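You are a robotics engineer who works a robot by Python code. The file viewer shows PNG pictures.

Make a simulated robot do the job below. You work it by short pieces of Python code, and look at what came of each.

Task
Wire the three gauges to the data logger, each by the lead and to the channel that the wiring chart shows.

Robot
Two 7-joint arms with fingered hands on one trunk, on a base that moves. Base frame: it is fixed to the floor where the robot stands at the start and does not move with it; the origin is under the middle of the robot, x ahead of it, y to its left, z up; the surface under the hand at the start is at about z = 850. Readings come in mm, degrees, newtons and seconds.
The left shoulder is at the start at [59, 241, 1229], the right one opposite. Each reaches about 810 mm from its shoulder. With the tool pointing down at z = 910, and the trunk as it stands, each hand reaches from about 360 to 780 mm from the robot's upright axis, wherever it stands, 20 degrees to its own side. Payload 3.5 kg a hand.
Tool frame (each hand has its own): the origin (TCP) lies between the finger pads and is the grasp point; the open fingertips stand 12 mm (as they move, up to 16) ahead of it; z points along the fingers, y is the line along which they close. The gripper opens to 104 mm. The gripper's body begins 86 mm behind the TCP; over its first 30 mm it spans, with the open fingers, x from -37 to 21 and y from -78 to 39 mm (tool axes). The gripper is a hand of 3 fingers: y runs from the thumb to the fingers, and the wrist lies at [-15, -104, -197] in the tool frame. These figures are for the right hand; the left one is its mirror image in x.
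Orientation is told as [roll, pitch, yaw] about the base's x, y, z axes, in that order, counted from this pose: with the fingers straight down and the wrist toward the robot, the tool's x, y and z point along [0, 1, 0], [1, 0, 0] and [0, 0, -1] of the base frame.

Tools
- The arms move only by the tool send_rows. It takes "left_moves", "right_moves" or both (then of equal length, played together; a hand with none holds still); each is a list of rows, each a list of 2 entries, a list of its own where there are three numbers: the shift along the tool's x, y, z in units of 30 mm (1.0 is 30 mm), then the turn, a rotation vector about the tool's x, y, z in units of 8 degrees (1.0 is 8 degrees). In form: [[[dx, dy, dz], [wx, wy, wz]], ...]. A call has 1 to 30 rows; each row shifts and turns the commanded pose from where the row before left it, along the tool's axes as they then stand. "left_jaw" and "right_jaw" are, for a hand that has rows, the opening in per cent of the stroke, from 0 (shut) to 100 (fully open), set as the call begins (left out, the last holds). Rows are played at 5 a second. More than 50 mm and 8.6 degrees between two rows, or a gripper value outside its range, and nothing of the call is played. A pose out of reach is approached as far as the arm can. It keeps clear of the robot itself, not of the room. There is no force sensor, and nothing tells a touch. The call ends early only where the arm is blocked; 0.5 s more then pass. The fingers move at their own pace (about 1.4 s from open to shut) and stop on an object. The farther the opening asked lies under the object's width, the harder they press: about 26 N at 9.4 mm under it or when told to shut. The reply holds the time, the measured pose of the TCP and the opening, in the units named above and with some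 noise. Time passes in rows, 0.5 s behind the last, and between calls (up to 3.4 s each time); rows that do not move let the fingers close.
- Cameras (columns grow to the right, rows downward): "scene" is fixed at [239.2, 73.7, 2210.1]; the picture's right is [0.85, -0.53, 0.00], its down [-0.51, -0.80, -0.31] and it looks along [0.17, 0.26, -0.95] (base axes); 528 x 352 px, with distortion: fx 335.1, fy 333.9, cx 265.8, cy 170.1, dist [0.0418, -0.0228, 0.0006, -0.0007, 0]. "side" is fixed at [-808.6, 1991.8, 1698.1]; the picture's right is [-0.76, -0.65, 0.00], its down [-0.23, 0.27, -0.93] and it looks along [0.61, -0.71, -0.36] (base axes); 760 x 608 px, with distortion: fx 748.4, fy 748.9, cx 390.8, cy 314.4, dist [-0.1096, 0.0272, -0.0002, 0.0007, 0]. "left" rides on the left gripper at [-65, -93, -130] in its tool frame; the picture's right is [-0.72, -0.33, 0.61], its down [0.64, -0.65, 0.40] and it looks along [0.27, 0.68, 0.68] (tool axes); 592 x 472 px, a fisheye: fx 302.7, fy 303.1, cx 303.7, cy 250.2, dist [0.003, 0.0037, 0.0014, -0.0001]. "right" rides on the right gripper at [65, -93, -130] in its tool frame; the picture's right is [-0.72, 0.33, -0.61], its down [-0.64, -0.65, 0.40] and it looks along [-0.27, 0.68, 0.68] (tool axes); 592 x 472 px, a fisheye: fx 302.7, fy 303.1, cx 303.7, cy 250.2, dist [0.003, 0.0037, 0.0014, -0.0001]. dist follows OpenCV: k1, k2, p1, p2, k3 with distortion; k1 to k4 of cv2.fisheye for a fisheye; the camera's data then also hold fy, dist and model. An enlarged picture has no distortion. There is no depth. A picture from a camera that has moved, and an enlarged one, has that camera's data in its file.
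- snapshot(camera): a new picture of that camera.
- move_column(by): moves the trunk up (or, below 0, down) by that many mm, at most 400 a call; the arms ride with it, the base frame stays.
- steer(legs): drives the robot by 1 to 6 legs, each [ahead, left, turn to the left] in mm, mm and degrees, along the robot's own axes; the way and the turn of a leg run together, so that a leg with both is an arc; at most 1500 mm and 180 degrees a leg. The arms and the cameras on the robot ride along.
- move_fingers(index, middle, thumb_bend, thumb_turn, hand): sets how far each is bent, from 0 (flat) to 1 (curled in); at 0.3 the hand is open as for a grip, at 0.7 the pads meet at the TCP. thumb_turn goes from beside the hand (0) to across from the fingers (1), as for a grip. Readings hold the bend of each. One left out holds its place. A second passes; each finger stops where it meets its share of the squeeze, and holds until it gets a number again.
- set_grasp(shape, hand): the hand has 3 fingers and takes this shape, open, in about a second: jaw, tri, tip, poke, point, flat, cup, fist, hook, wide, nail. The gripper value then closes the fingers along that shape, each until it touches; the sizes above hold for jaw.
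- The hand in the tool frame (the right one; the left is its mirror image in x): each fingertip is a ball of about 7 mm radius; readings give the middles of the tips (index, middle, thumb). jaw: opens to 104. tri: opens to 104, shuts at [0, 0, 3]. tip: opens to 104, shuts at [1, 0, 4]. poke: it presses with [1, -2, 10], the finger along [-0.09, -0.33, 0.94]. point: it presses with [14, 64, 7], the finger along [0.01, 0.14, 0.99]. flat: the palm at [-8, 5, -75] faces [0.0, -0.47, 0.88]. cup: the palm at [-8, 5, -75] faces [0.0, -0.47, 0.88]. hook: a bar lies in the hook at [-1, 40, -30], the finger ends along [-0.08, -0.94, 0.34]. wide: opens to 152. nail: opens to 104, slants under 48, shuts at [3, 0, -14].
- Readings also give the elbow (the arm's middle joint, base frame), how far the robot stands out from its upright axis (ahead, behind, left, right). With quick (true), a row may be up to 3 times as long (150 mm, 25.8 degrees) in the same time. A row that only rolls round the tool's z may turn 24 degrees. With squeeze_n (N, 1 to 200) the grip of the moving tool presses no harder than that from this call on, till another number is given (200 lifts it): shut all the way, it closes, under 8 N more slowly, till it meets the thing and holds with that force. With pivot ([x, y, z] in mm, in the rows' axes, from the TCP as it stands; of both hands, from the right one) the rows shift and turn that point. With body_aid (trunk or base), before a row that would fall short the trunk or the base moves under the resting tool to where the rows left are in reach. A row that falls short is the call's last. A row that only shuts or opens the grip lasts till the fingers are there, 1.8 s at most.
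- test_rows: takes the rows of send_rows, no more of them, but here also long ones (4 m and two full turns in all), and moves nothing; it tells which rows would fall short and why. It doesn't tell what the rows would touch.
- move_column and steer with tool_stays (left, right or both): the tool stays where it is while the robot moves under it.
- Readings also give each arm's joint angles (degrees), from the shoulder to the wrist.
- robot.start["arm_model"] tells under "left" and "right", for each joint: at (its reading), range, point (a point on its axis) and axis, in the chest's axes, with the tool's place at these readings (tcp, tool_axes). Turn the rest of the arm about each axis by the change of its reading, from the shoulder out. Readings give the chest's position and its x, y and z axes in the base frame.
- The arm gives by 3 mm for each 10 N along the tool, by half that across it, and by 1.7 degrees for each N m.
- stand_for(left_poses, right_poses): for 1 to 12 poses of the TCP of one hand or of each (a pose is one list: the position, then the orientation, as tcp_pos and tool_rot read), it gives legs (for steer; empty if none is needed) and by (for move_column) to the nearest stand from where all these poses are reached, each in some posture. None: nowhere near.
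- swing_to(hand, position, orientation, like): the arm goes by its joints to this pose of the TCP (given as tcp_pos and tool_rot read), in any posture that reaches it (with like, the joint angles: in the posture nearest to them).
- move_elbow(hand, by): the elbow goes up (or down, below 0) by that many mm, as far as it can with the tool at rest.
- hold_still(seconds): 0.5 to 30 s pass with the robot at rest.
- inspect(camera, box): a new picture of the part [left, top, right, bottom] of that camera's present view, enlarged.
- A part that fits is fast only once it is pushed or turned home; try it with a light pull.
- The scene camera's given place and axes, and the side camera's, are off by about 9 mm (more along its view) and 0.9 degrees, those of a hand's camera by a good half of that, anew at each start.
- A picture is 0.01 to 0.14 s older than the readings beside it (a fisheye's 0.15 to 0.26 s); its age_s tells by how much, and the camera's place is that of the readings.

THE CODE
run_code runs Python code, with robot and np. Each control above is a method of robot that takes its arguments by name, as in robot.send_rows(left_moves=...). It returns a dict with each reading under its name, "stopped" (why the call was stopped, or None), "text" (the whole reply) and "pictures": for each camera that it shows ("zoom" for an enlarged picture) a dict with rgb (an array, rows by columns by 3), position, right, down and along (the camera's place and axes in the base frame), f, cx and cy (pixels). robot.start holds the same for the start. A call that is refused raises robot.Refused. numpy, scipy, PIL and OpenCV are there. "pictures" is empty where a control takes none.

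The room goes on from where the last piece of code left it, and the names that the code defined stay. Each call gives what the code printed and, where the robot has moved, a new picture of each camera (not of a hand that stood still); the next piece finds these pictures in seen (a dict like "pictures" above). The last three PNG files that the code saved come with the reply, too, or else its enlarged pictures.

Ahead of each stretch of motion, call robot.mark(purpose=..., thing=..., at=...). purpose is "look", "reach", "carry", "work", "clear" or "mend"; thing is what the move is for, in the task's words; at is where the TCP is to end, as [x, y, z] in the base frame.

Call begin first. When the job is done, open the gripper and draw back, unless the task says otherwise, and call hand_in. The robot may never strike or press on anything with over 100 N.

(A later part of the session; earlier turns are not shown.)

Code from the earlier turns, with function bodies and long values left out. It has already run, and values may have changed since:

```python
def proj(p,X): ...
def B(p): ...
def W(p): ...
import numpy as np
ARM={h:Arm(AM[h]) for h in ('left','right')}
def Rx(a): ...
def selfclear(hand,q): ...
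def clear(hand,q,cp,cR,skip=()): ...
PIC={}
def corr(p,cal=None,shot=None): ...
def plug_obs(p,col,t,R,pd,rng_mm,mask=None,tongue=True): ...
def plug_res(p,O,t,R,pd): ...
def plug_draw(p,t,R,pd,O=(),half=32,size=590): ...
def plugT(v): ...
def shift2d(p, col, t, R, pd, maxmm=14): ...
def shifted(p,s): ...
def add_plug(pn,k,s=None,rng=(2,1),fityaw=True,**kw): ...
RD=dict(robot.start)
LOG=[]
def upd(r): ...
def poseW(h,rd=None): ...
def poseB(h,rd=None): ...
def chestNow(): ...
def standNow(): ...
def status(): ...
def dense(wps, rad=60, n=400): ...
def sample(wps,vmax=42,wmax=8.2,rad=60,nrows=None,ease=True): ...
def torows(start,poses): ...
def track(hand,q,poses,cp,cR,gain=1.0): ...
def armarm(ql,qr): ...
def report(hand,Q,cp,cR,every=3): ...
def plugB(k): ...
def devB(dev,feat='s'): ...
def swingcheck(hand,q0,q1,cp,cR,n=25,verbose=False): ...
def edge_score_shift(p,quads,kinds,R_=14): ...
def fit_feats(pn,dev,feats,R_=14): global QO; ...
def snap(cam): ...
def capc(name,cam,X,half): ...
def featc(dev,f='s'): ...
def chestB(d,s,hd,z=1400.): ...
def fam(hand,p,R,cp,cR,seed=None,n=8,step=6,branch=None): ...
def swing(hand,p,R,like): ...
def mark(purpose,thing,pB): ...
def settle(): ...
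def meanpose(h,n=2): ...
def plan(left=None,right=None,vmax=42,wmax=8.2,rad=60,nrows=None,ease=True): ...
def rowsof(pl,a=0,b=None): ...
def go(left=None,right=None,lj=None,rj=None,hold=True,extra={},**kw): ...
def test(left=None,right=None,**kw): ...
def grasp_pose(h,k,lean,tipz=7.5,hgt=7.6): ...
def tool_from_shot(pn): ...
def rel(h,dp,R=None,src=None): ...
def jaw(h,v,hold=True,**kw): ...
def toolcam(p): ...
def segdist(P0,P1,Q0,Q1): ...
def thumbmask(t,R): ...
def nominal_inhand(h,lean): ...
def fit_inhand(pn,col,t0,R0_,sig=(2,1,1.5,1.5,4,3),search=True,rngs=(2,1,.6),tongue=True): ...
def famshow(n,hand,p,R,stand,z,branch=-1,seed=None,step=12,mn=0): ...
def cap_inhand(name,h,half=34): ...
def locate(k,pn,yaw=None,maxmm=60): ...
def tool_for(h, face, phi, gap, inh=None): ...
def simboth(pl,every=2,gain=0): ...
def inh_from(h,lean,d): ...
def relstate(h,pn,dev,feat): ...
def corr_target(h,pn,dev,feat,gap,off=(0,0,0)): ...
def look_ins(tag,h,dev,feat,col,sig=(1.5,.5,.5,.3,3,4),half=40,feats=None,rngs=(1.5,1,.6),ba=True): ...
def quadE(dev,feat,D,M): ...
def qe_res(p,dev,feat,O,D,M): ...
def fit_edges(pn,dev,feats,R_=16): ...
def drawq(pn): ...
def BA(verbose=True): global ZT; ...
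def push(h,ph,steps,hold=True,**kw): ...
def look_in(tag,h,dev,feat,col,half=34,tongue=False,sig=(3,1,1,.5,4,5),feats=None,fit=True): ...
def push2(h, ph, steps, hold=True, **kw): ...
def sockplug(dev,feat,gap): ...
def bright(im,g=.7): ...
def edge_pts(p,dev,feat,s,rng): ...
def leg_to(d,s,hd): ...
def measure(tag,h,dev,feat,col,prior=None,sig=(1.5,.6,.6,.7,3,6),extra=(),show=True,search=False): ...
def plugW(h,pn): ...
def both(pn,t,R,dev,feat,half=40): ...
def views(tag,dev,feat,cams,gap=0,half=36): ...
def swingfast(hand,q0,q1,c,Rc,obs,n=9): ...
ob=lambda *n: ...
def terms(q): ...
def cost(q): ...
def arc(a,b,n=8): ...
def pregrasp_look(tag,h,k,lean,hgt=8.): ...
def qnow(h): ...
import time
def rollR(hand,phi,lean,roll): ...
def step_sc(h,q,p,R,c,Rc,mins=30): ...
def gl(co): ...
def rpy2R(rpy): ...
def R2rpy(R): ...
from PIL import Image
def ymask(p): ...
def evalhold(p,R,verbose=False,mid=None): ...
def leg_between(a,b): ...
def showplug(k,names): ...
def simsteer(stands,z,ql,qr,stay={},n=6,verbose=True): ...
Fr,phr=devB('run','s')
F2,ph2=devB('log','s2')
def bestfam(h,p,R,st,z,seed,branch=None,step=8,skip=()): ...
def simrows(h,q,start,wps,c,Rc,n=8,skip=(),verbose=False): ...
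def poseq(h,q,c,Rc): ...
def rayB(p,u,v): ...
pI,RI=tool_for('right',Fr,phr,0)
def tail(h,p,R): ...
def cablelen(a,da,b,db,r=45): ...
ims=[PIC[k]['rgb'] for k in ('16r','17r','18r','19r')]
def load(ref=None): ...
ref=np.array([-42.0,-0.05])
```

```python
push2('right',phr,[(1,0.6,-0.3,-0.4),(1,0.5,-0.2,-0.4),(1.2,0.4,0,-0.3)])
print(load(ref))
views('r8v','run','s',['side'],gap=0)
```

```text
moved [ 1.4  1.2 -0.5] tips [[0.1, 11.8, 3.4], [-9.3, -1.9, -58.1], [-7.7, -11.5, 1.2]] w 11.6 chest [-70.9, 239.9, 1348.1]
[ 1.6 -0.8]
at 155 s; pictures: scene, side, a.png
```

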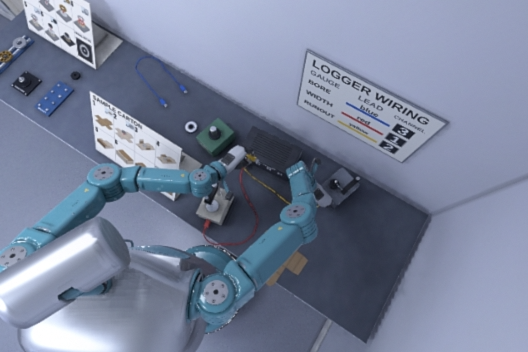

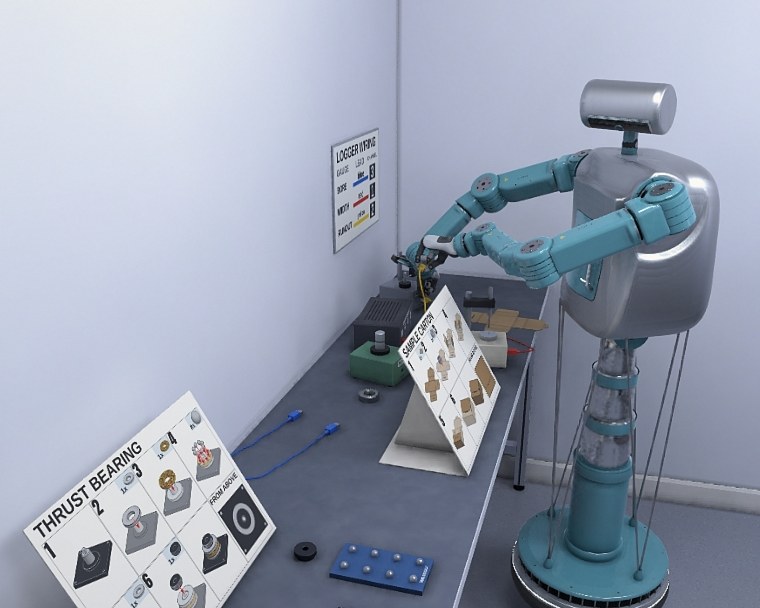

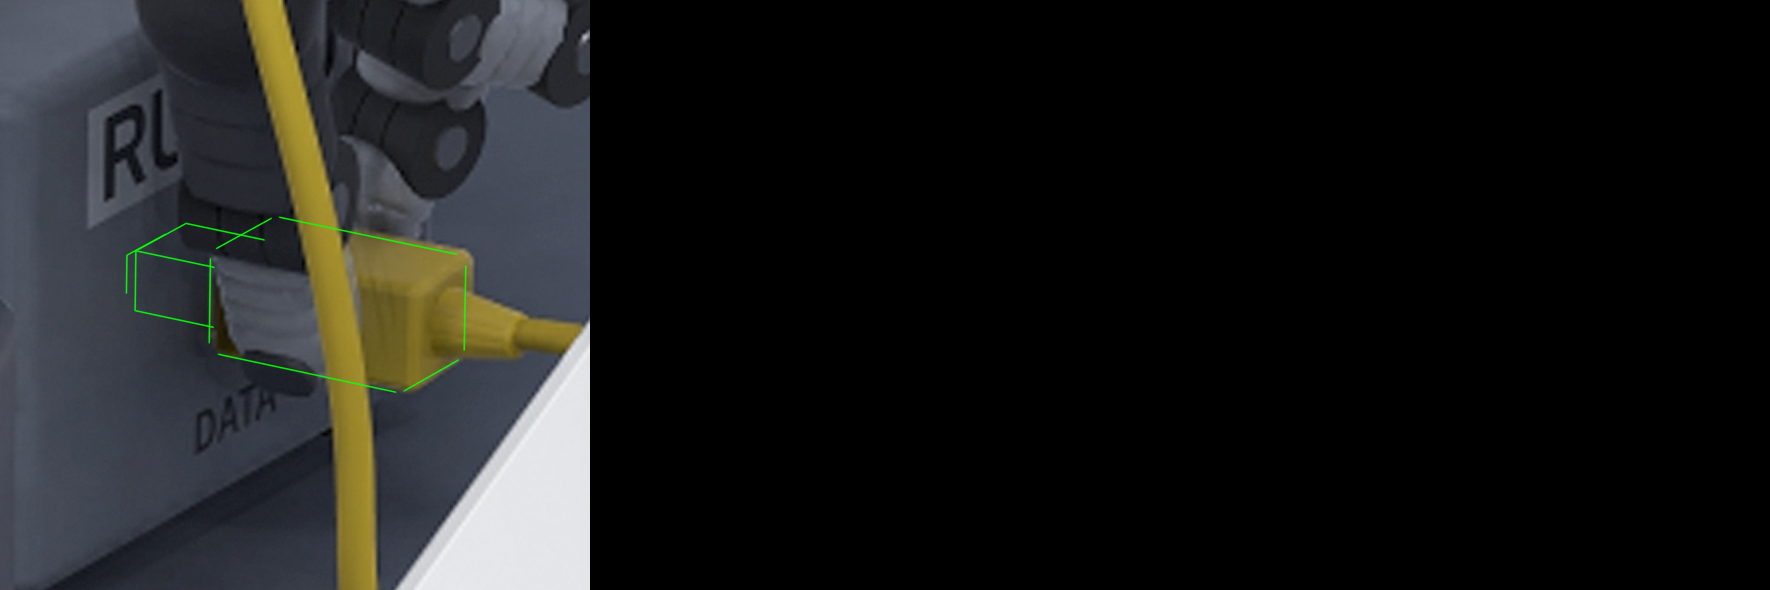

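```python
def crop(k,box,sc=4,gam=0.6):
    im=PIC[k]['rgb'][box[1]:box[3],box[0]:box[2]].astype(float)/255
    im=(im**gam*255).clip(0,255).astype(np.uint8)
    return np.array(Image.fromarray(im).resize((im.shape[1]*sc,im.shape[0]*sc),Image.BICUBIC))
print(PIC['r8vsi']['rgb'].shape, PIC['r8vsi']['f'])
t_,R_=sockplug('run','s',0)[:2] if False else (None,None)
c0=W(Fr); uv=proj(PIC['r8vsi'],c0); print(uv)
u,v=[int(x) for x in np.ravel(uv)[:2]]
bx=(u-70,v-60,u+20,v+80)
Image.fromarray(np.hstack([crop(k,bx) for k in ('r3vsi','r4vsi','r5vsi','r6vsi','r8vsi')])).save('cmp.png')
```

```text
(607, 760, 3) 10930.8
[309.5 242.9]
at 155 s; pictures: cmp.png
```

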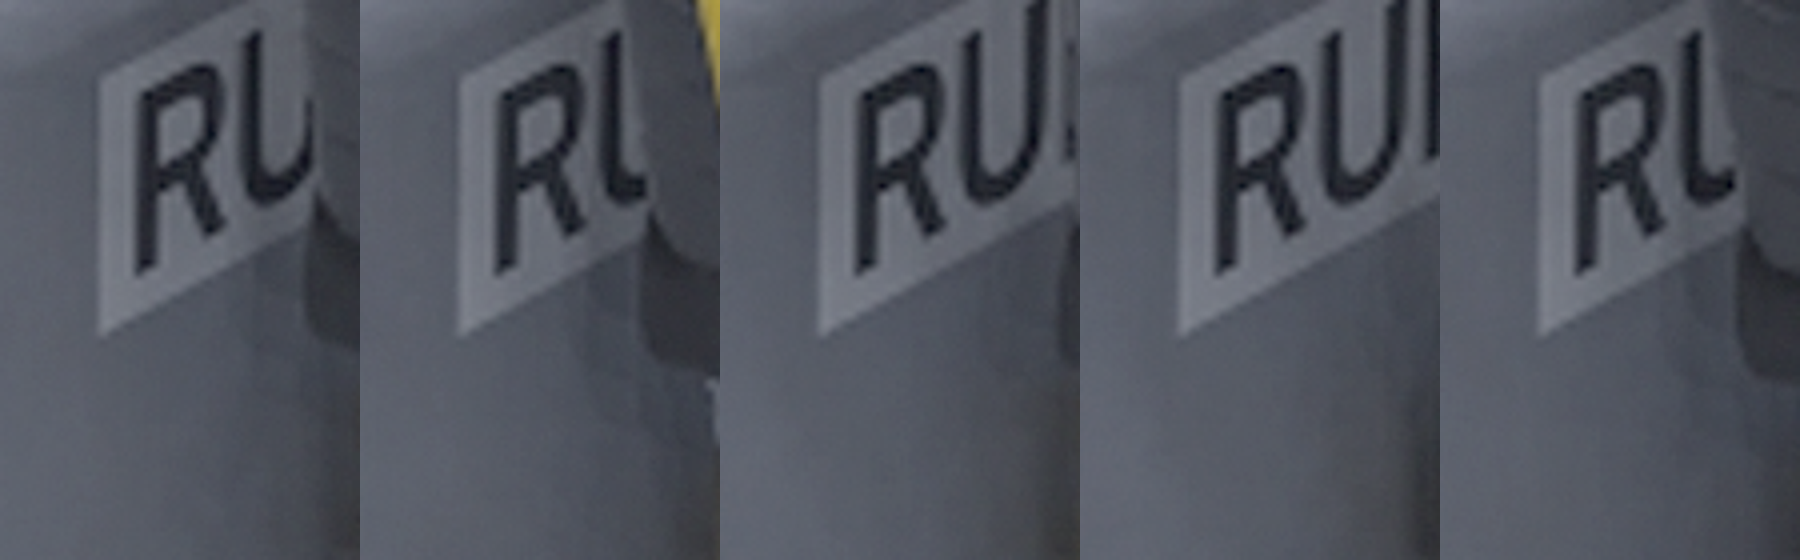

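```python
uv=proj(corr(PIC['r8vsi']),c0); print(uv)
u,v=[int(x) for x in np.ravel(uv)[:2]]
bx=(u-45,v-35,u+15,v+65)
row1=np.hstack([crop(k,bx,6) for k in ('r3vsi','r4vsi','r5vsi','r6vsi','r8vsi')])
bx=(u+70,v-20,u+160,v+80)
row2=np.hstack([crop(k,bx,4) for k in ('r3vsi','r4vsi','r5vsi','r6vsi','r8vsi')])
Image.fromarray(np.vstack([row1,row2])).save('cmp.png')
```

```text
[346.1 295.2]
at 155 s; pictures: cmp.png
```

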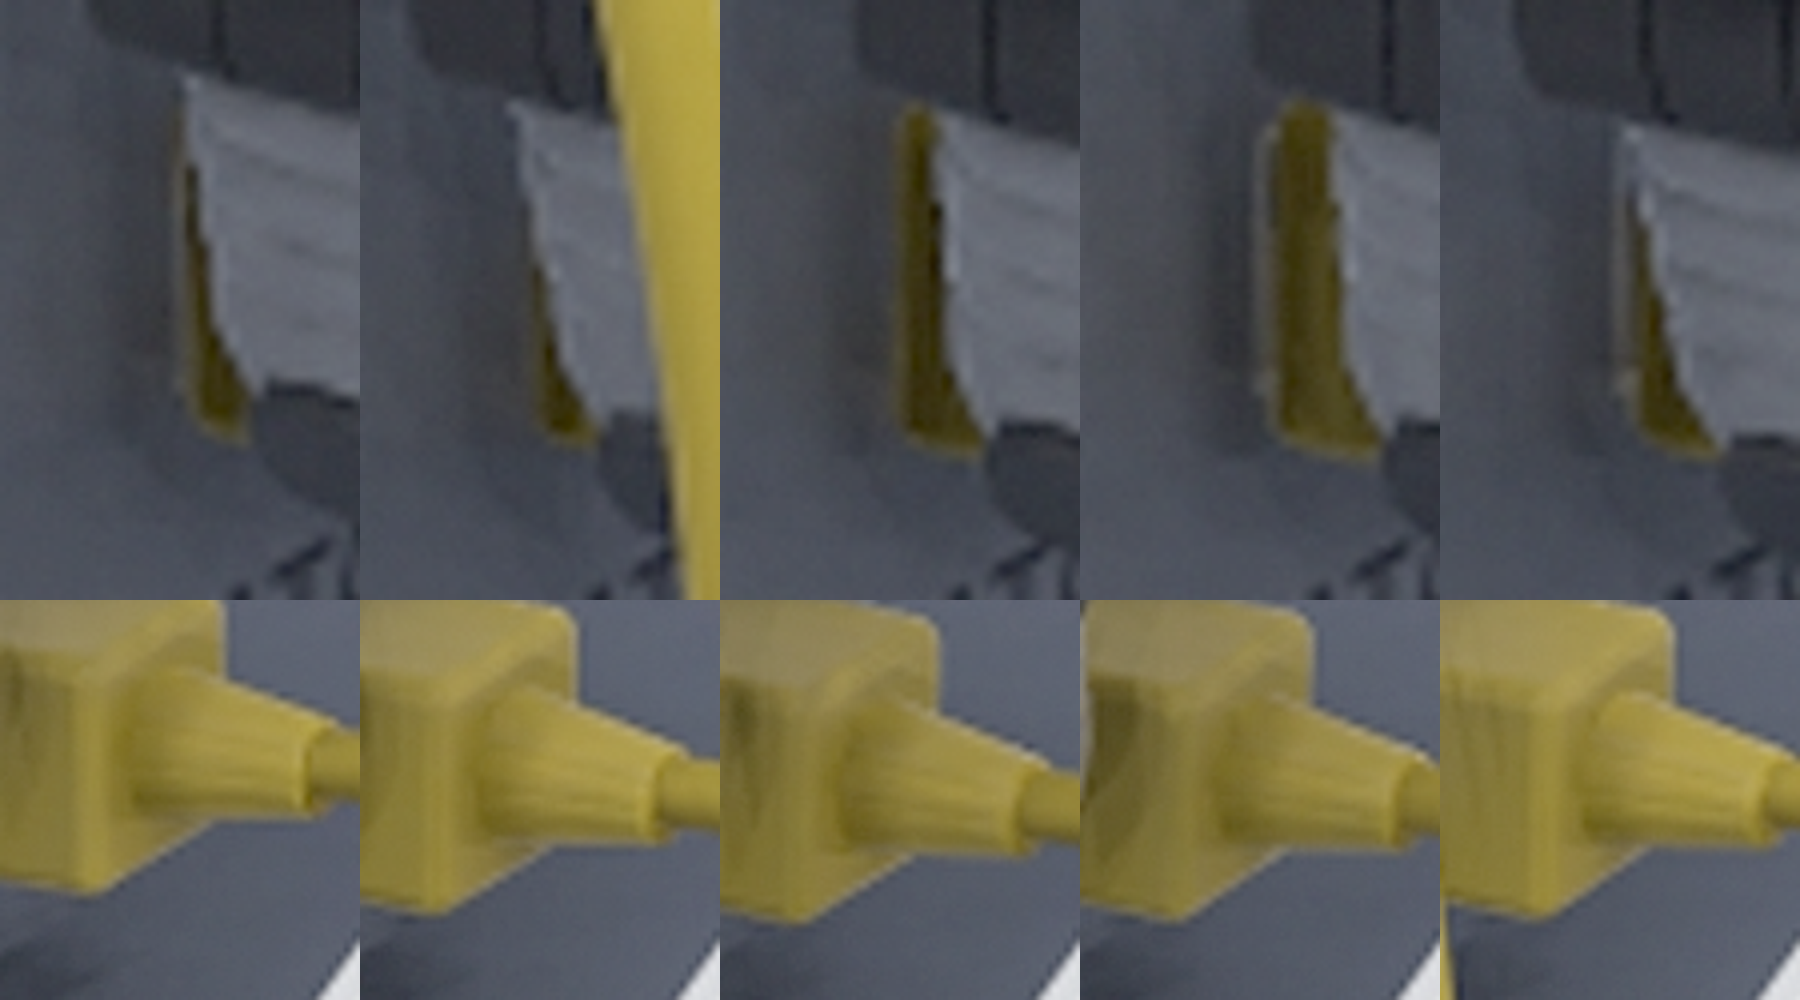

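```python
mark('mend','yellow lead into RUNOUT',pI)
push2('right',phr,[(-3,-1.1,0.3,1.4),(-3,-1.1,0.3,1.4),(-2.5,-0.9,0.2,1.2)],hold=False)
print(load(ref))
jaw('right',22,hold=False)
push2('right',phr,[(-3.5,0,0,0),(-3.5,0,0,0)],hold=False)
jaw('right',0)
print(load(ref)); status()
views('r9v','run','s',['side','right'],gap=0)
```

```text
moved [-2.3 -0.1  1.1] tips [[0.1, 11.8, 3.4], [-9.3, -1.9, -58.1], [-4.9, -11.5, 0.8]] w 11.7 chest [-69.7, 241.9, 1347.9]
[ 0.3 -0.2]
moved [-7.1 -1.   0. ] tips [[-0.3, 18.4, 4.5], [-8.8, -4.3, -48.2], [-0.2, -18.6, 2.8]] w 21.9 chest [-69.5, 242.0, 1347.9]
[0.  0.2]
t 160.1 stopped None stand [ 28.5 241.5  23.1] chest [-69.4, 241.9, 1347.9] tilt 1.6
left [ 571.4  222.3 1088.6] [-15.3 -30.    2. ] w 10.1 q [ 66.  -7. -89.  78.  -1. -54.  89.] elbow [ 237.5  518.3 1214. ] clear (85, 'widthpin', 19) tips [[-1.0, 10.7, 3.9], [8.4, -2.4, -58.2], [-1.3, -13.0, 2.7]]
right [625.8 -77.3 887. ] [  16.    -3.1 -107.8] w 9.7 q [  74.   44. -122.   63. -112.   78.  -10.] elbow [ 427.   -57.6 1258.1] clear (42, 'runout', 23) tips [[1.8, 11.4, 4.7], [-8.3, -4.6, -57.0], [-0.1, -12.8, 1.4]]
at 160 s; pictures: scene, right, side, a.png
```

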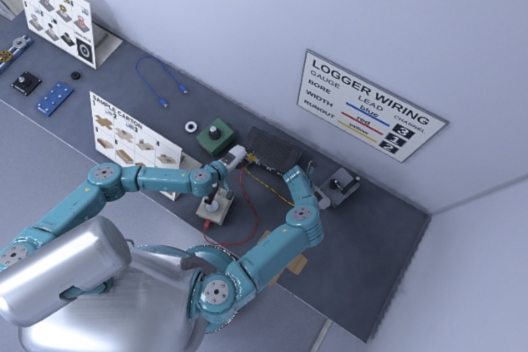

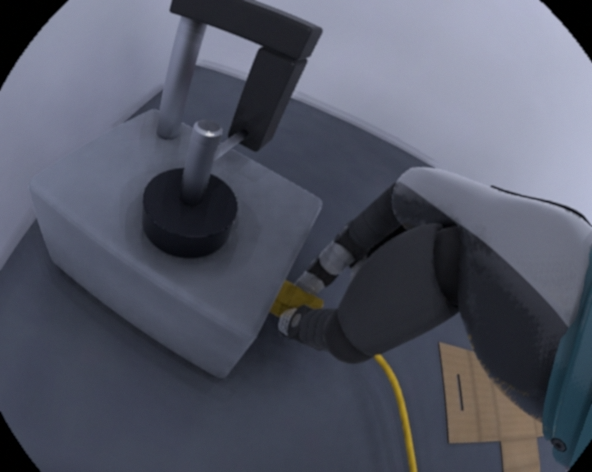

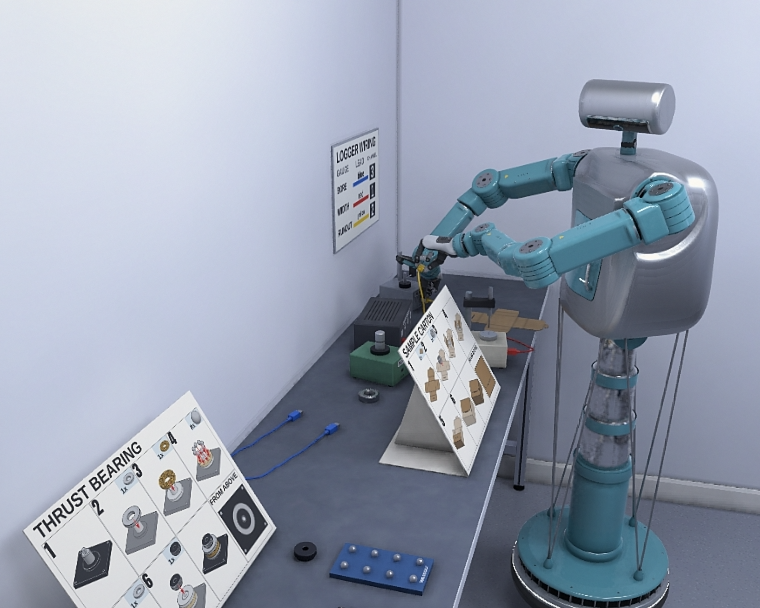

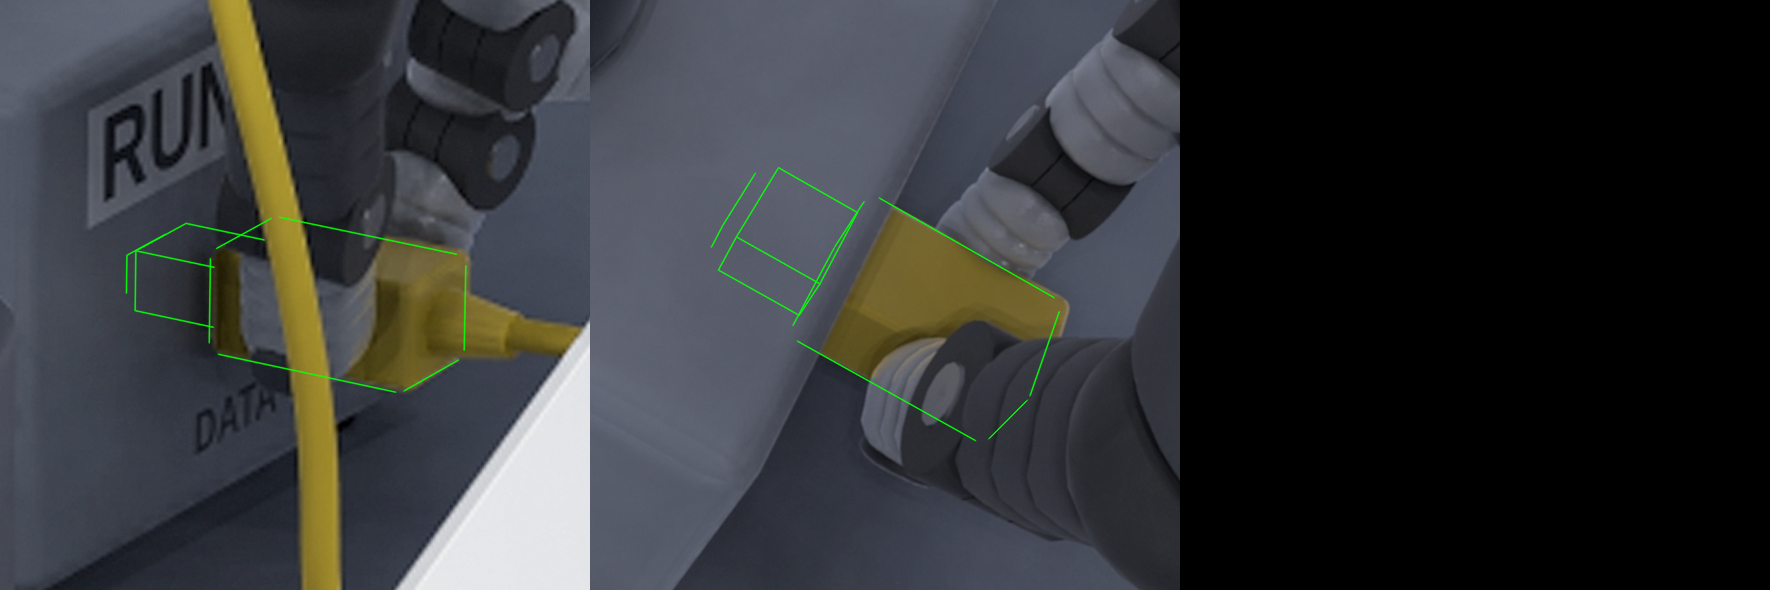

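```python
mark('work','yellow lead into RUNOUT',pI)
push2('right',phr,[(2.5,0.4,0,-0.7),(2.5,0.5,0,-0.8),(2.5,0.5,-0.1,-0.8),(2,0.4,-0.1,-0.7),(2,0.4,0,-0.6),(1.5,0.3,0,-0.4)])
print(load(ref))
views('r10v','run','s',['side'],gap=0)
def cmpfront(keys):
    bx=(u-45,v-35,u+15,v+65); row1=np.hstack([crop(k,bx,6) for k in keys])
    bx=(u+70,v-20,u+160,v+80); row2=np.hstack([crop(k,bx,4) for k in keys])
    Image.fromarray(np.vstack([row1,row2])).save('cmp.png')
cmpfront(('r4vsi','r5vsi','r8vsi','r9vsi','r10vsi'))
```

```text
moved [ 4.9  2.9 -0.5] tips [[-0.8, 12.0, 4.2], [-7.2, -1.8, -58.9], [-5.0, -10.9, 0.3]] w 9.5 chest [-71.4, 240.9, 1348.4]
[ 1.4 -0.8]
at 162 s; pictures: scene, right, side, a.png, cmp.png
```

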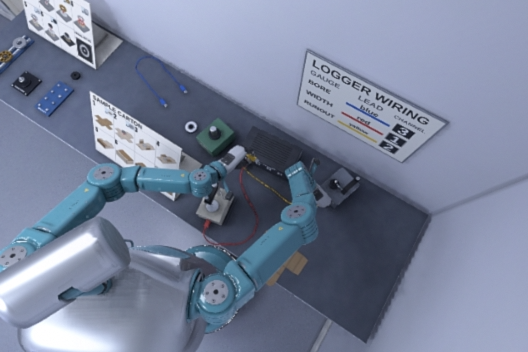

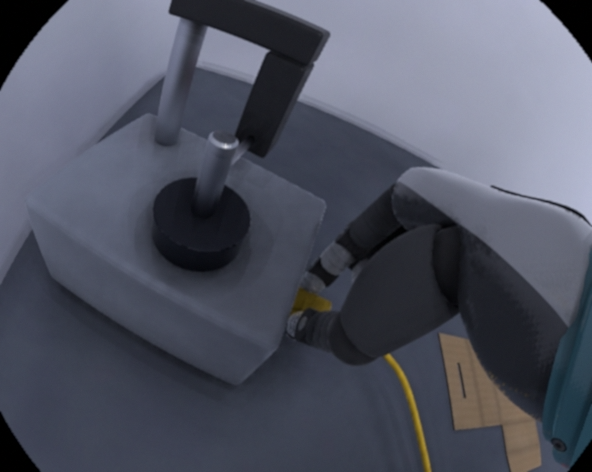

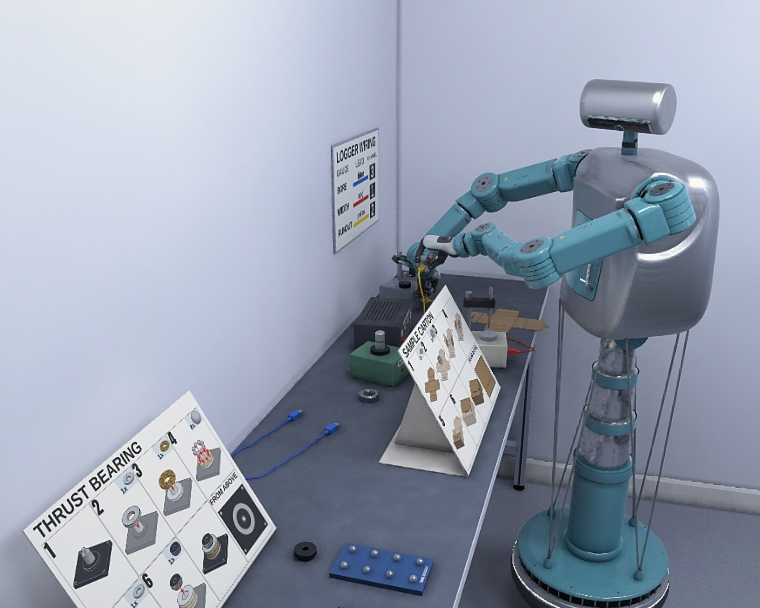

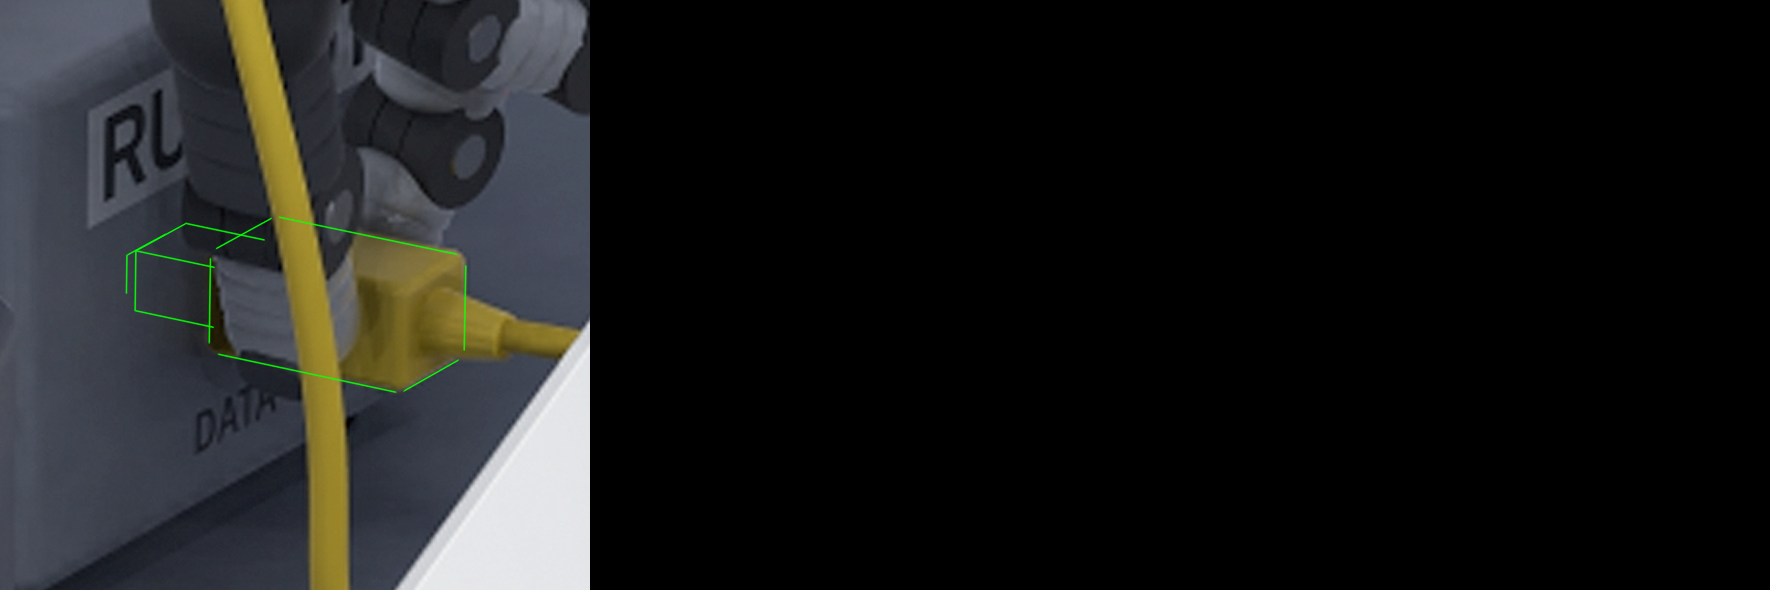

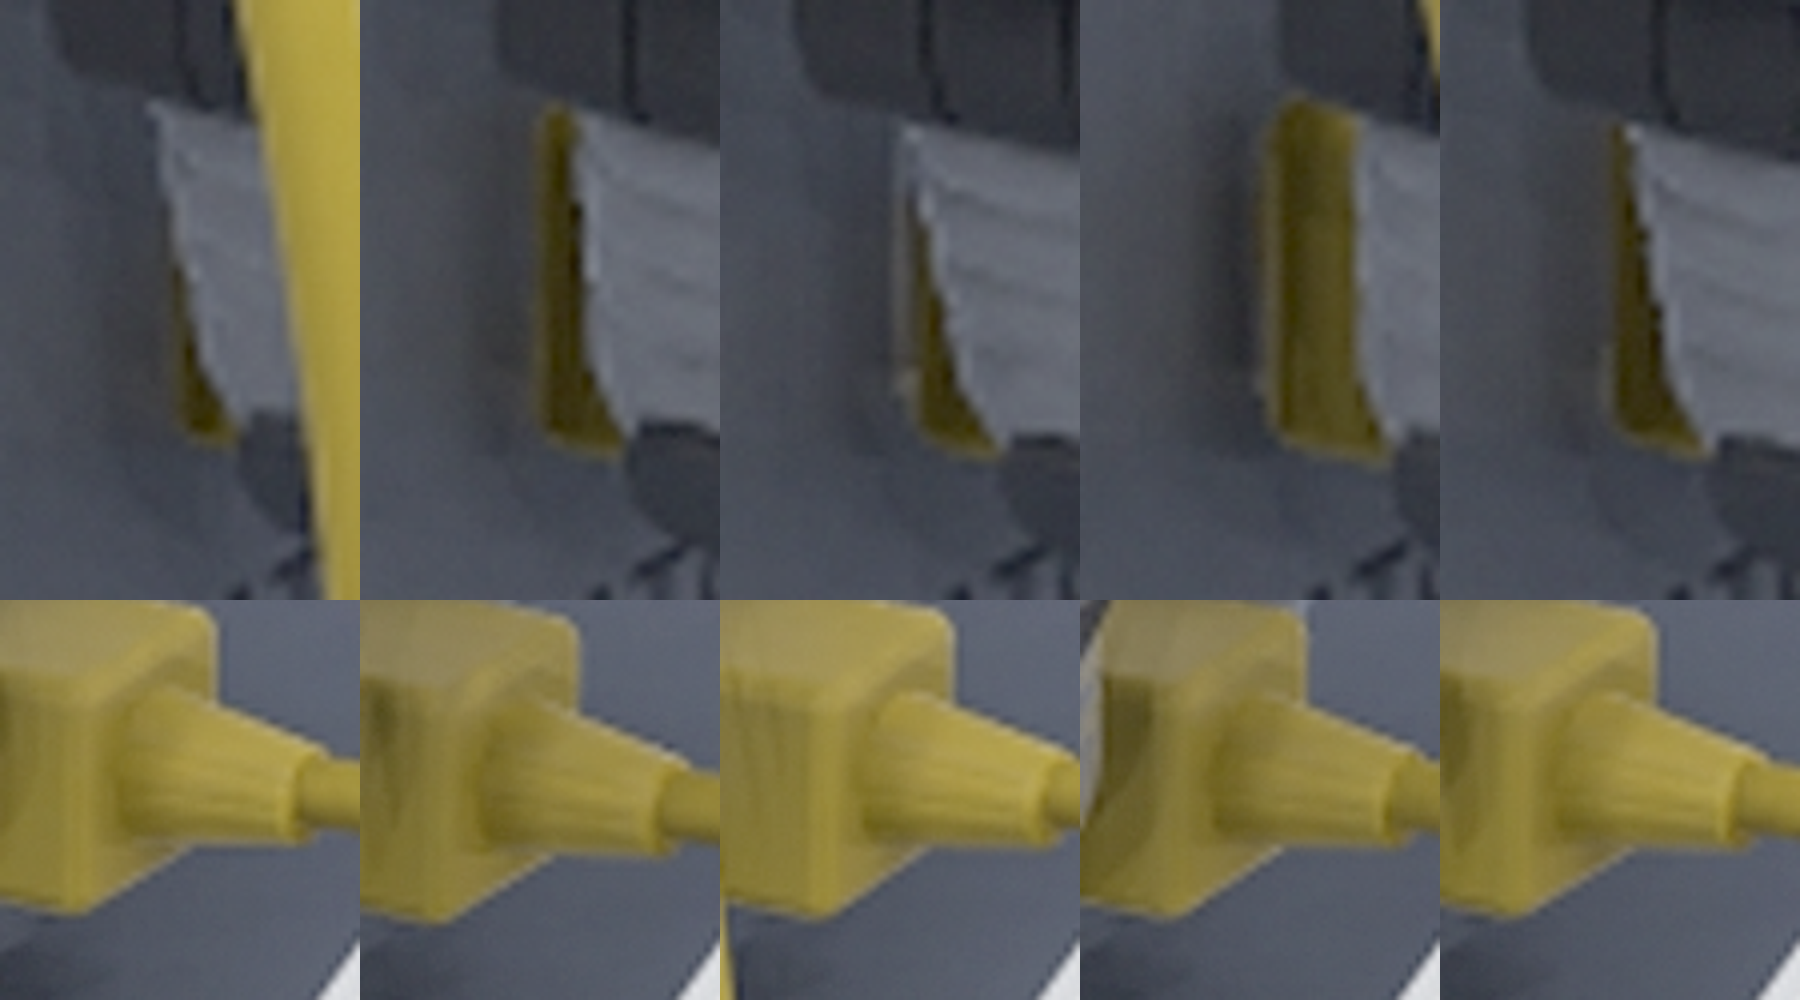

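```python
push2('right',phr,[(-3,-0.9,0,1.3),(-3,-0.8,0.1,1.3),(-2.5,-0.5,0.1,0.9),(-2,-0.3,0,0.5)])
print(load(ref))
views('r11v','run','s',['side'],gap=0)
cmpfront(('r4vsi','r5vsi','r8vsi','r10vsi','r11vsi'))
status()
```

```text
moved [-1.3 -1.5  0.7] tips [[0.9, 11.3, 3.4], [-7.2, -1.8, -58.9], [-2.3, -13.7, 1.7]] w 9.6 chest [-69.6, 240.6, 1349.1]
[-0.2  0.1]
t 163.9 stopped None stand [ 28.5 241.5  23.1] chest [-69.6, 240.6, 1349.1] tilt 1.6
left [ 571.9  222.3 1088.7] [-15.3 -30.    1.9] w 10.1 q [ 66.  -7. -89.  78.  -1. -54.  89.] elbow [ 237.5  518.3 1214. ] clear (86, 'widthpin', 19) tips [[-1.0, 10.7, 3.9], [8.4, -2.4, -58.2], [-1.3, -13.0, 2.7]]
right [629.5 -77.1 887.2] [  15.9   -3.1 -107.9] w 9.6 q [  74.   43. -122.   61. -112.   78.  -11.] elbow [ 427.   -54.2 1258.6] clear (41, 'runout', 23) tips [[0.9, 11.3, 3.4], [-7.2, -1.8, -58.9], [-2.3, -13.7, 1.7]]
at 164 s; pictures: scene, right, side, a.png, cmp.png
```

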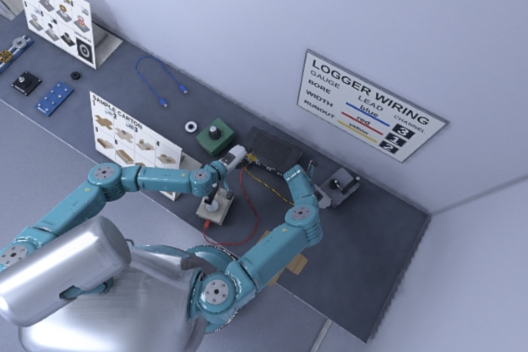

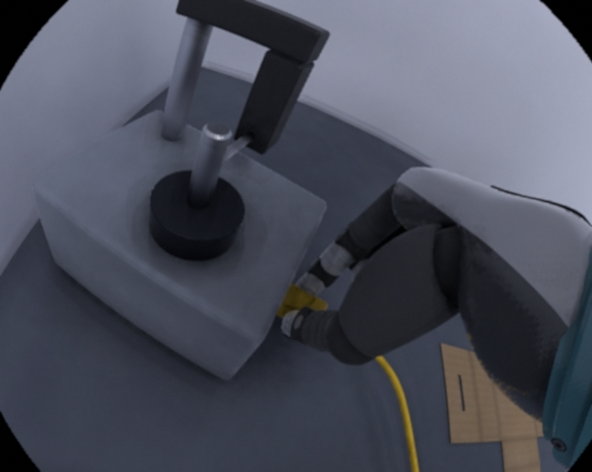

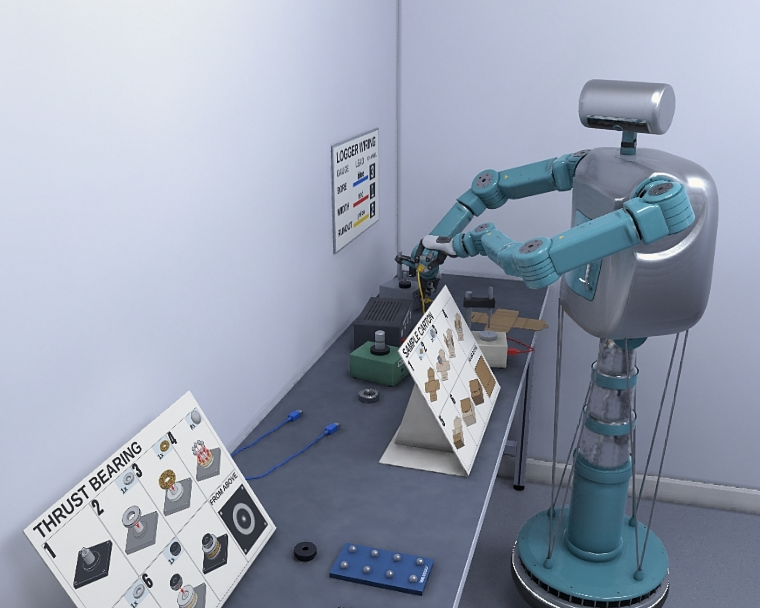

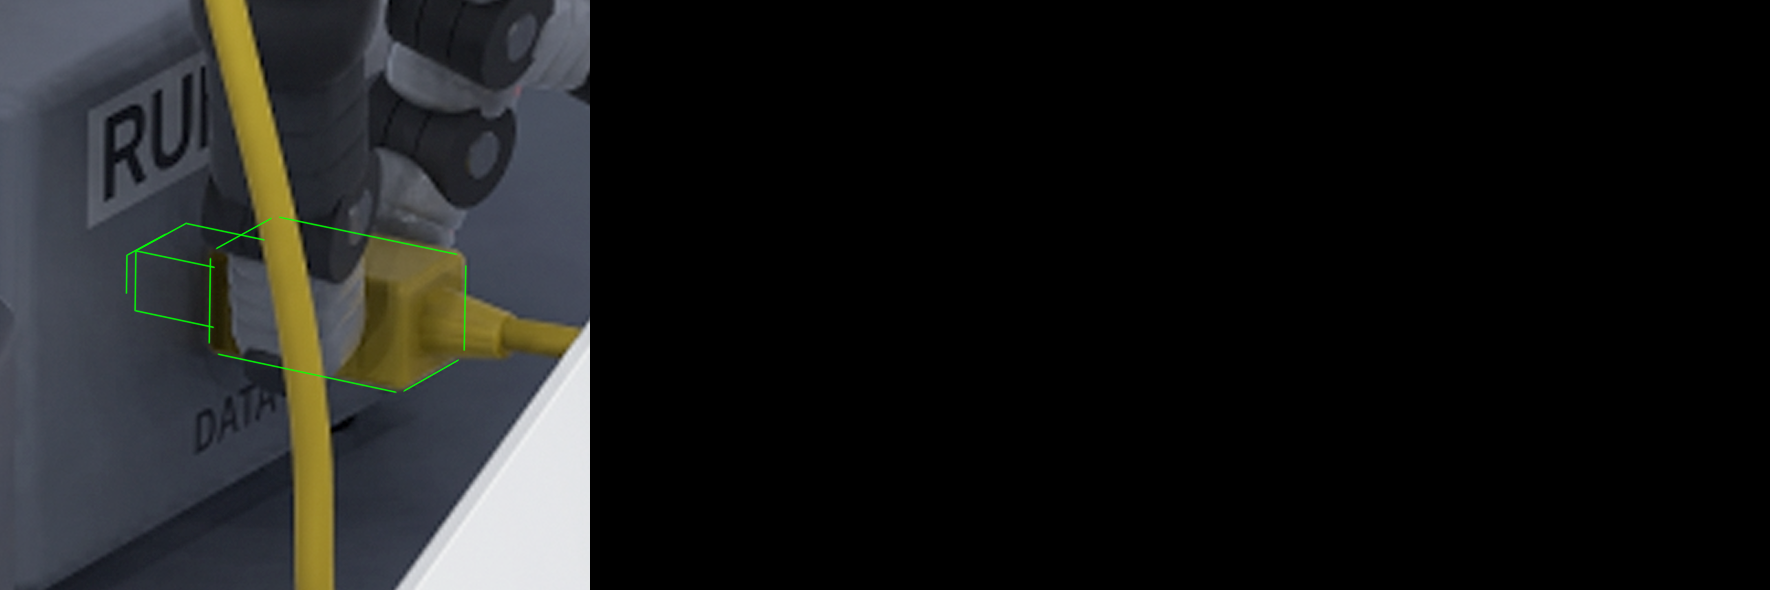

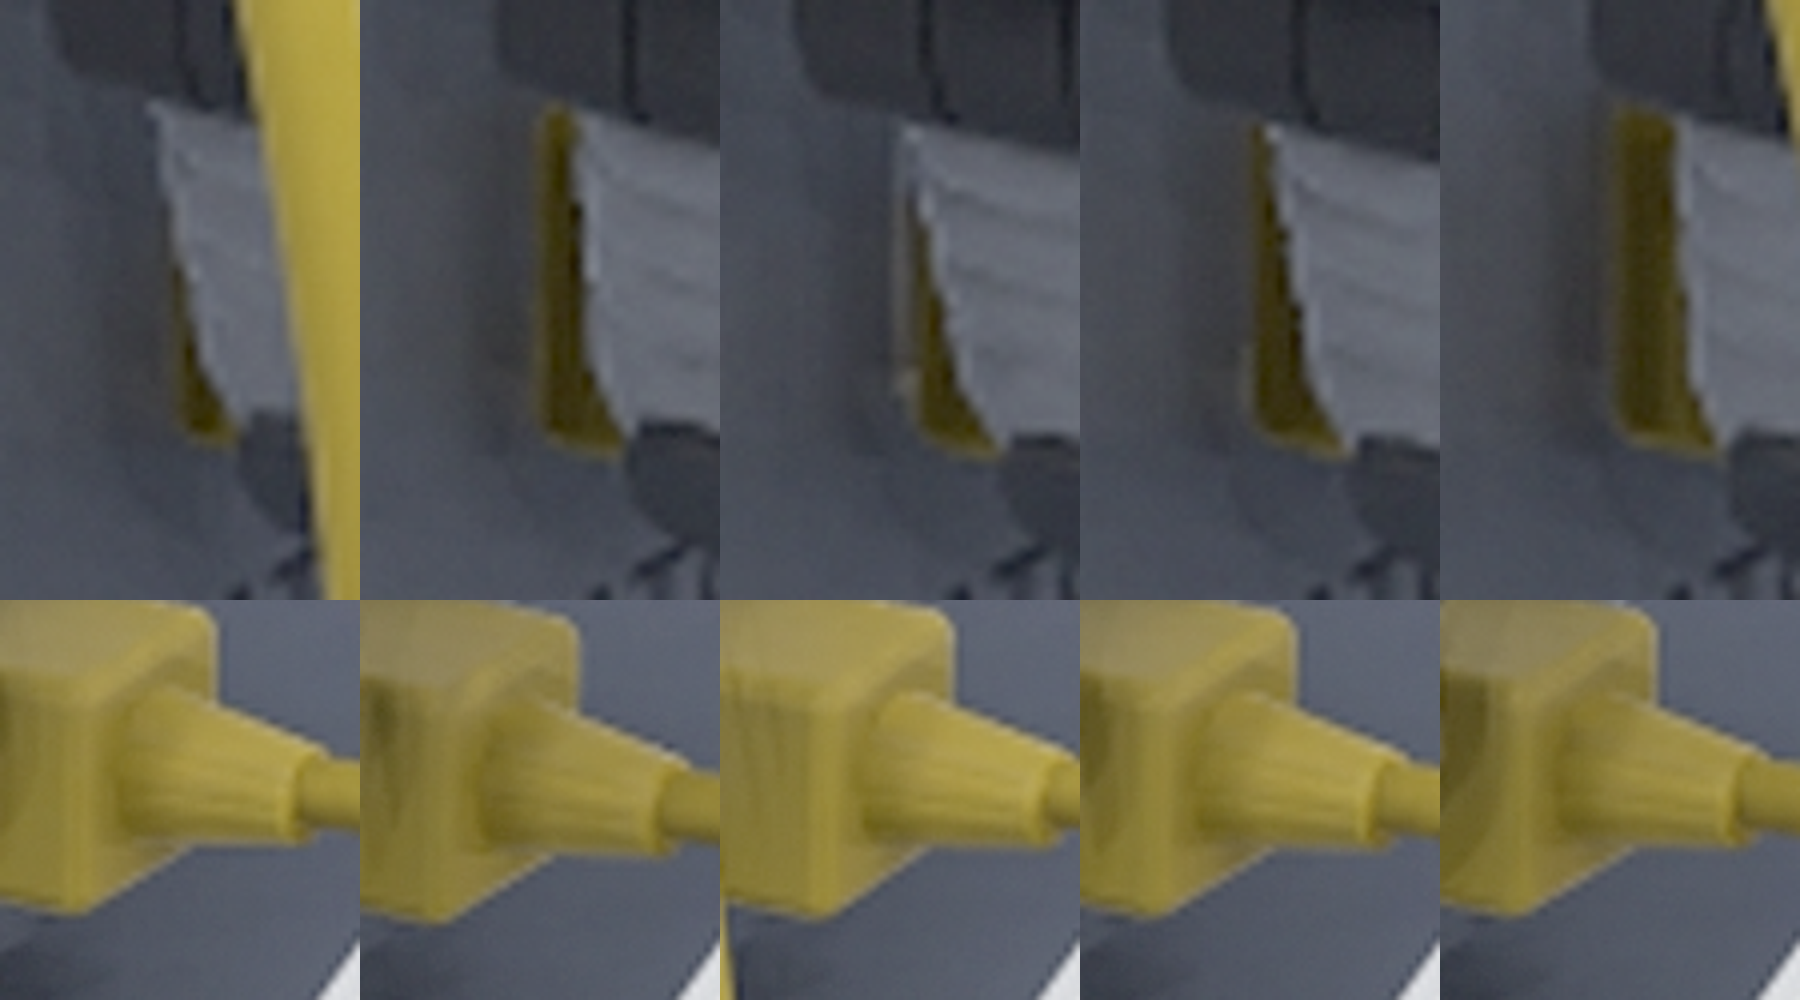

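```python
cp,cR=chestNow(); pL,RL=poseB('left'); pR,RR=poseB('right'); S0=standNow()
pL2,RL2=tool_for('left',F2,ph2,0); pL2a,RL2a=tool_for('left',F2,ph2,30)
def staysim(h,q,pose,stands,z=1348,n=6,skip=()):
    pts=[]
    for a,b in zip(stands[:-1],stands[1:]): pts+=arc(a,b,n)[1:]
    mar=99; cl=(999,); sc=999; OK=True; Qs=[]
    for st in pts:
        c,Rc=chestB(*st,z)
        if pose is not None:
            Q,ok=track(h,q,[pose],c,Rc,gain=0); q=np.array(Q[-1]); OK&=ok
        Qs.append(q)
        mar=min(mar,np.min(np.minimum(q-ARM[h].lo,ARM[h].hi-q))); x=clear(h,q,c,Rc,skip=skip)
        if x[0]<cl[0]: cl=x
        sc=min(sc,selfclear(h,q))
    return q,OK,mar,cl,sc,Qs
LS={}
for SL in [(20,-60,-5),(20,-80,0),(20,0,0),(20,-30,0),(20,-30,-10),(20,-60,8),(20,-100,8),(20,0,-20)]:
    q,OK,mar,cl,sc,Qs=staysim('left',qnow('left'),(pL,RL),[S0,SL])
    c,Rc=chestB(*SL,1348)
    print(SL,OK,np.round(q),round(mar),cl,round(sc),end=' => ')
    Q,*_=simrows('left',q,(pL,RL),[(pL2a+np.array([-15,-10,70]),RL2a),(pL2a,RL2a),(pL2,RL2)],c,Rc,verbose=True,skip=('bench','logger'))
    LS[SL]=(Qs,Q)
```

```text
(20, -60, -5) True [ 57.  76. -80. 116.  -7. -33. 105.] 27 (85, 'widthpin', 19) 109 => left True [49, 22, -67, 58, 10, -90, 143] mar 6 (16, 'widthpin', 10) self 129
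(20, -80, 0) True [ 61.  71. -81. 110.  -2. -29.  98.] 32 (85, 'widthpin', 19) 107 => left True [52, 16, -66, 50, 8, -85, 139] mar 9 (30, 'widthpin', 10) self 111
(20, 0, 0) True [ 62.  61. -82. 114.  -2. -43.  97.] 30 (85, 'widthpin', 19) 100 => left True [52, 3, -63, 40, 2, -87, 140] mar 5 (17, 'widthpin', 10) self 73
(20, -30, 0) True [ 61.  65. -81. 113.  -2. -38.  97.] 31 (85, 'widthpin', 19) 103 => left True [52, 8, -65, 45, 4, -87, 140] mar 6 (20, 'widthpin', 10) self 88
(20, -30, -10) True [ 55.  80. -80. 121. -11. -40. 110.] 23 (85, 'widthpin', 19) 109 => left True [47, 26, -66, 64, 12, -95, 147] mar 2 (5, 'widthpin', 10) self 140
(20, -60, 8) True [ 66.  56. -84. 104.   4. -30.  90.] 30 (85, 'widthpin', 19) 100 => left True [58, -8, -65, 16, 2, -71, 135] mar 13 (47, 'widthpin', 10) self 55
(20, -100, 8) True [ 67.  60. -84. 100.   6. -23.  89.] 31 (85, 'widthpin', 19) 104 => left True [57, 0, -65, 26, 4, -72, 133] mar 15 (56, 'widthpin', 10) self 73
(20, 0, -20) True [ 49.  91. -82. 130. -18. -49. 122.] 14 (85, 'widthpin', 19) 113 => left True [48, 38, -75, 75, 24, -99, 161] mar 0 (27, 'widthpin', 10) self 159
at 164 s; pictures: none, as the robot has not moved
```

```python
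t0=time.time()
res=[]
SL=(24,-90,5); cL,RcL=chestB(*SL,1348)
qls,OK,mar,cl,sc,QsL=staysim('left',qnow('left'),(pL,RL),[S0,SL])
QL2,*_=simrows('left',qls,(pL,RL),[(pL2a+np.array([-15,-10,70]),RL2a),(pL2a,RL2a),(pL2,RL2)],cL,RcL,verbose=True,skip=('bench','logger'))
ret=(pR+np.array([-14,4,50]),RR)
for d in (430,500,560):
  for s in (-120,-200):
    for z in (1060,1160):
      for phi,lean,roll in ((-17,17,0),(10,17,20),(10,0,40),(40,0,40),(70,0,30)):
        hp=np.array([d,s,z],float); hR=rollR('right',phi,lean,roll)
        Q,ok,m1,c1,s1=simrows('right',qnow('right'),(pR,RR),[ret,(hp,hR)],cp,cR,n=4,skip=('bench','runout','runarm'))
        if not ok: continue
        q,OK,m2,c2,s2,Qs=staysim('right',Q[-1],(hp,hR),[S0,SL])
        if not OK: continue
        aa=min(min(armarm(a,b) for a,b in zip(QsL,Qs)),min(armarm(a,q) for a in QL2[::4]),armarm(qnow('left'),Q[-1]))
        res.append(((d,s,z,phi,lean,roll),round(min(m1,m2)),c2[:3],round(min(s1,s2)),round(aa),np.round(q)))
print(time.time()-t0,len(res))
res.sort(key=lambda r:-min(r[1]*6,r[2][0],r[3]*2,r[4]))
for r_ in res[:14]: print(r_)
```

```text
left True [54, 8, -66, 40, 5, -80, 136] mar 12 (42, 'widthpin', 10) self 90
3.3838951587677 53
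((560, -120, 1060, 70, 0, 30), 21, (75, 'sidewall', 6), 130, 134, array([  97.,   13., -112.,   65.,  -84.,   71., -103.]))
((560, -120, 1060, 10, 17, 20), 23, (73, 'sidewall', 6), 133, 142, array([  97.,   14., -110.,   85., -105.,   82.,  -13.]))
((560, -120, 1160, 70, 0, 30), 22, (69, 'sidewall', 6), 128, 158, array([ 106.,   14., -107.,   66.,  -79.,   81., -105.]))
((560, -120, 1160, 10, 17, 20), 20, (66, 'sidewall', 6), 130, 148, array([ 108.,   15., -107.,   87.,  -95.,   89.,  -17.]))
((560, -120, 1060, 40, 0, 40), 24, (62, 'sidewall', 6), 137, 149, array([  95.,   15., -109.,   62.,  -76.,   74.,  -81.]))
((500, -120, 1060, 10, 17, 20), 12, (61, 'sidewall', 6), 138, 132, array([  98.,   16., -111.,  100., -105.,   85.,   -0.]))
((560, -120, 1160, 40, 0, 40), 20, (56, 'sidewall', 6), 136, 154, array([ 104.,   17., -106.,   64.,  -72.,   84.,  -80.]))
((560, -200, 1060, -17, 17, 0), 9, (101, 'sidewall', 0), 115, 128, array([  92.,    6., -111.,   67., -101.,  106.,   -2.]))
((500, -120, 1160, 10, 17, 20), 10, (53, 'sidewall', 6), 135, 134, array([ 110.,   18., -107.,  102.,  -93.,   90.,   -5.]))
((500, -120, 1060, 70, 0, 30), 20, (45, 'sidewall', 6), 145, 115, array([ 100.,   19., -112.,   85.,  -89.,   71.,  -89.]))
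((560, -120, 1060, 10, 0, 40), 25, (43, 'sidewall', 6), 148, 147, array([  95.,   20., -108.,   73.,  -80.,   72.,  -44.]))
((500, -200, 1060, -17, 17, 0), 7, (89, 'sidewall', 6), 126, 125, array([  94.,   11., -112.,   86.,  -97.,  108.,   12.]))
((560, -120, 1060, -17, 17, 0), 7, (101, 'sidewall', 0), 77, 73, array([  89.,  -11., -110.,   45., -101.,  107.,   -7.]))
((500, -120, 1160, 70, 0, 30), 18, (39, 'sidewall', 6), 143, 149, array([ 109.,   20., -107.,   86.,  -81.,   80.,  -91.]))
at 164 s; pictures: none, as the robot has not moved
```

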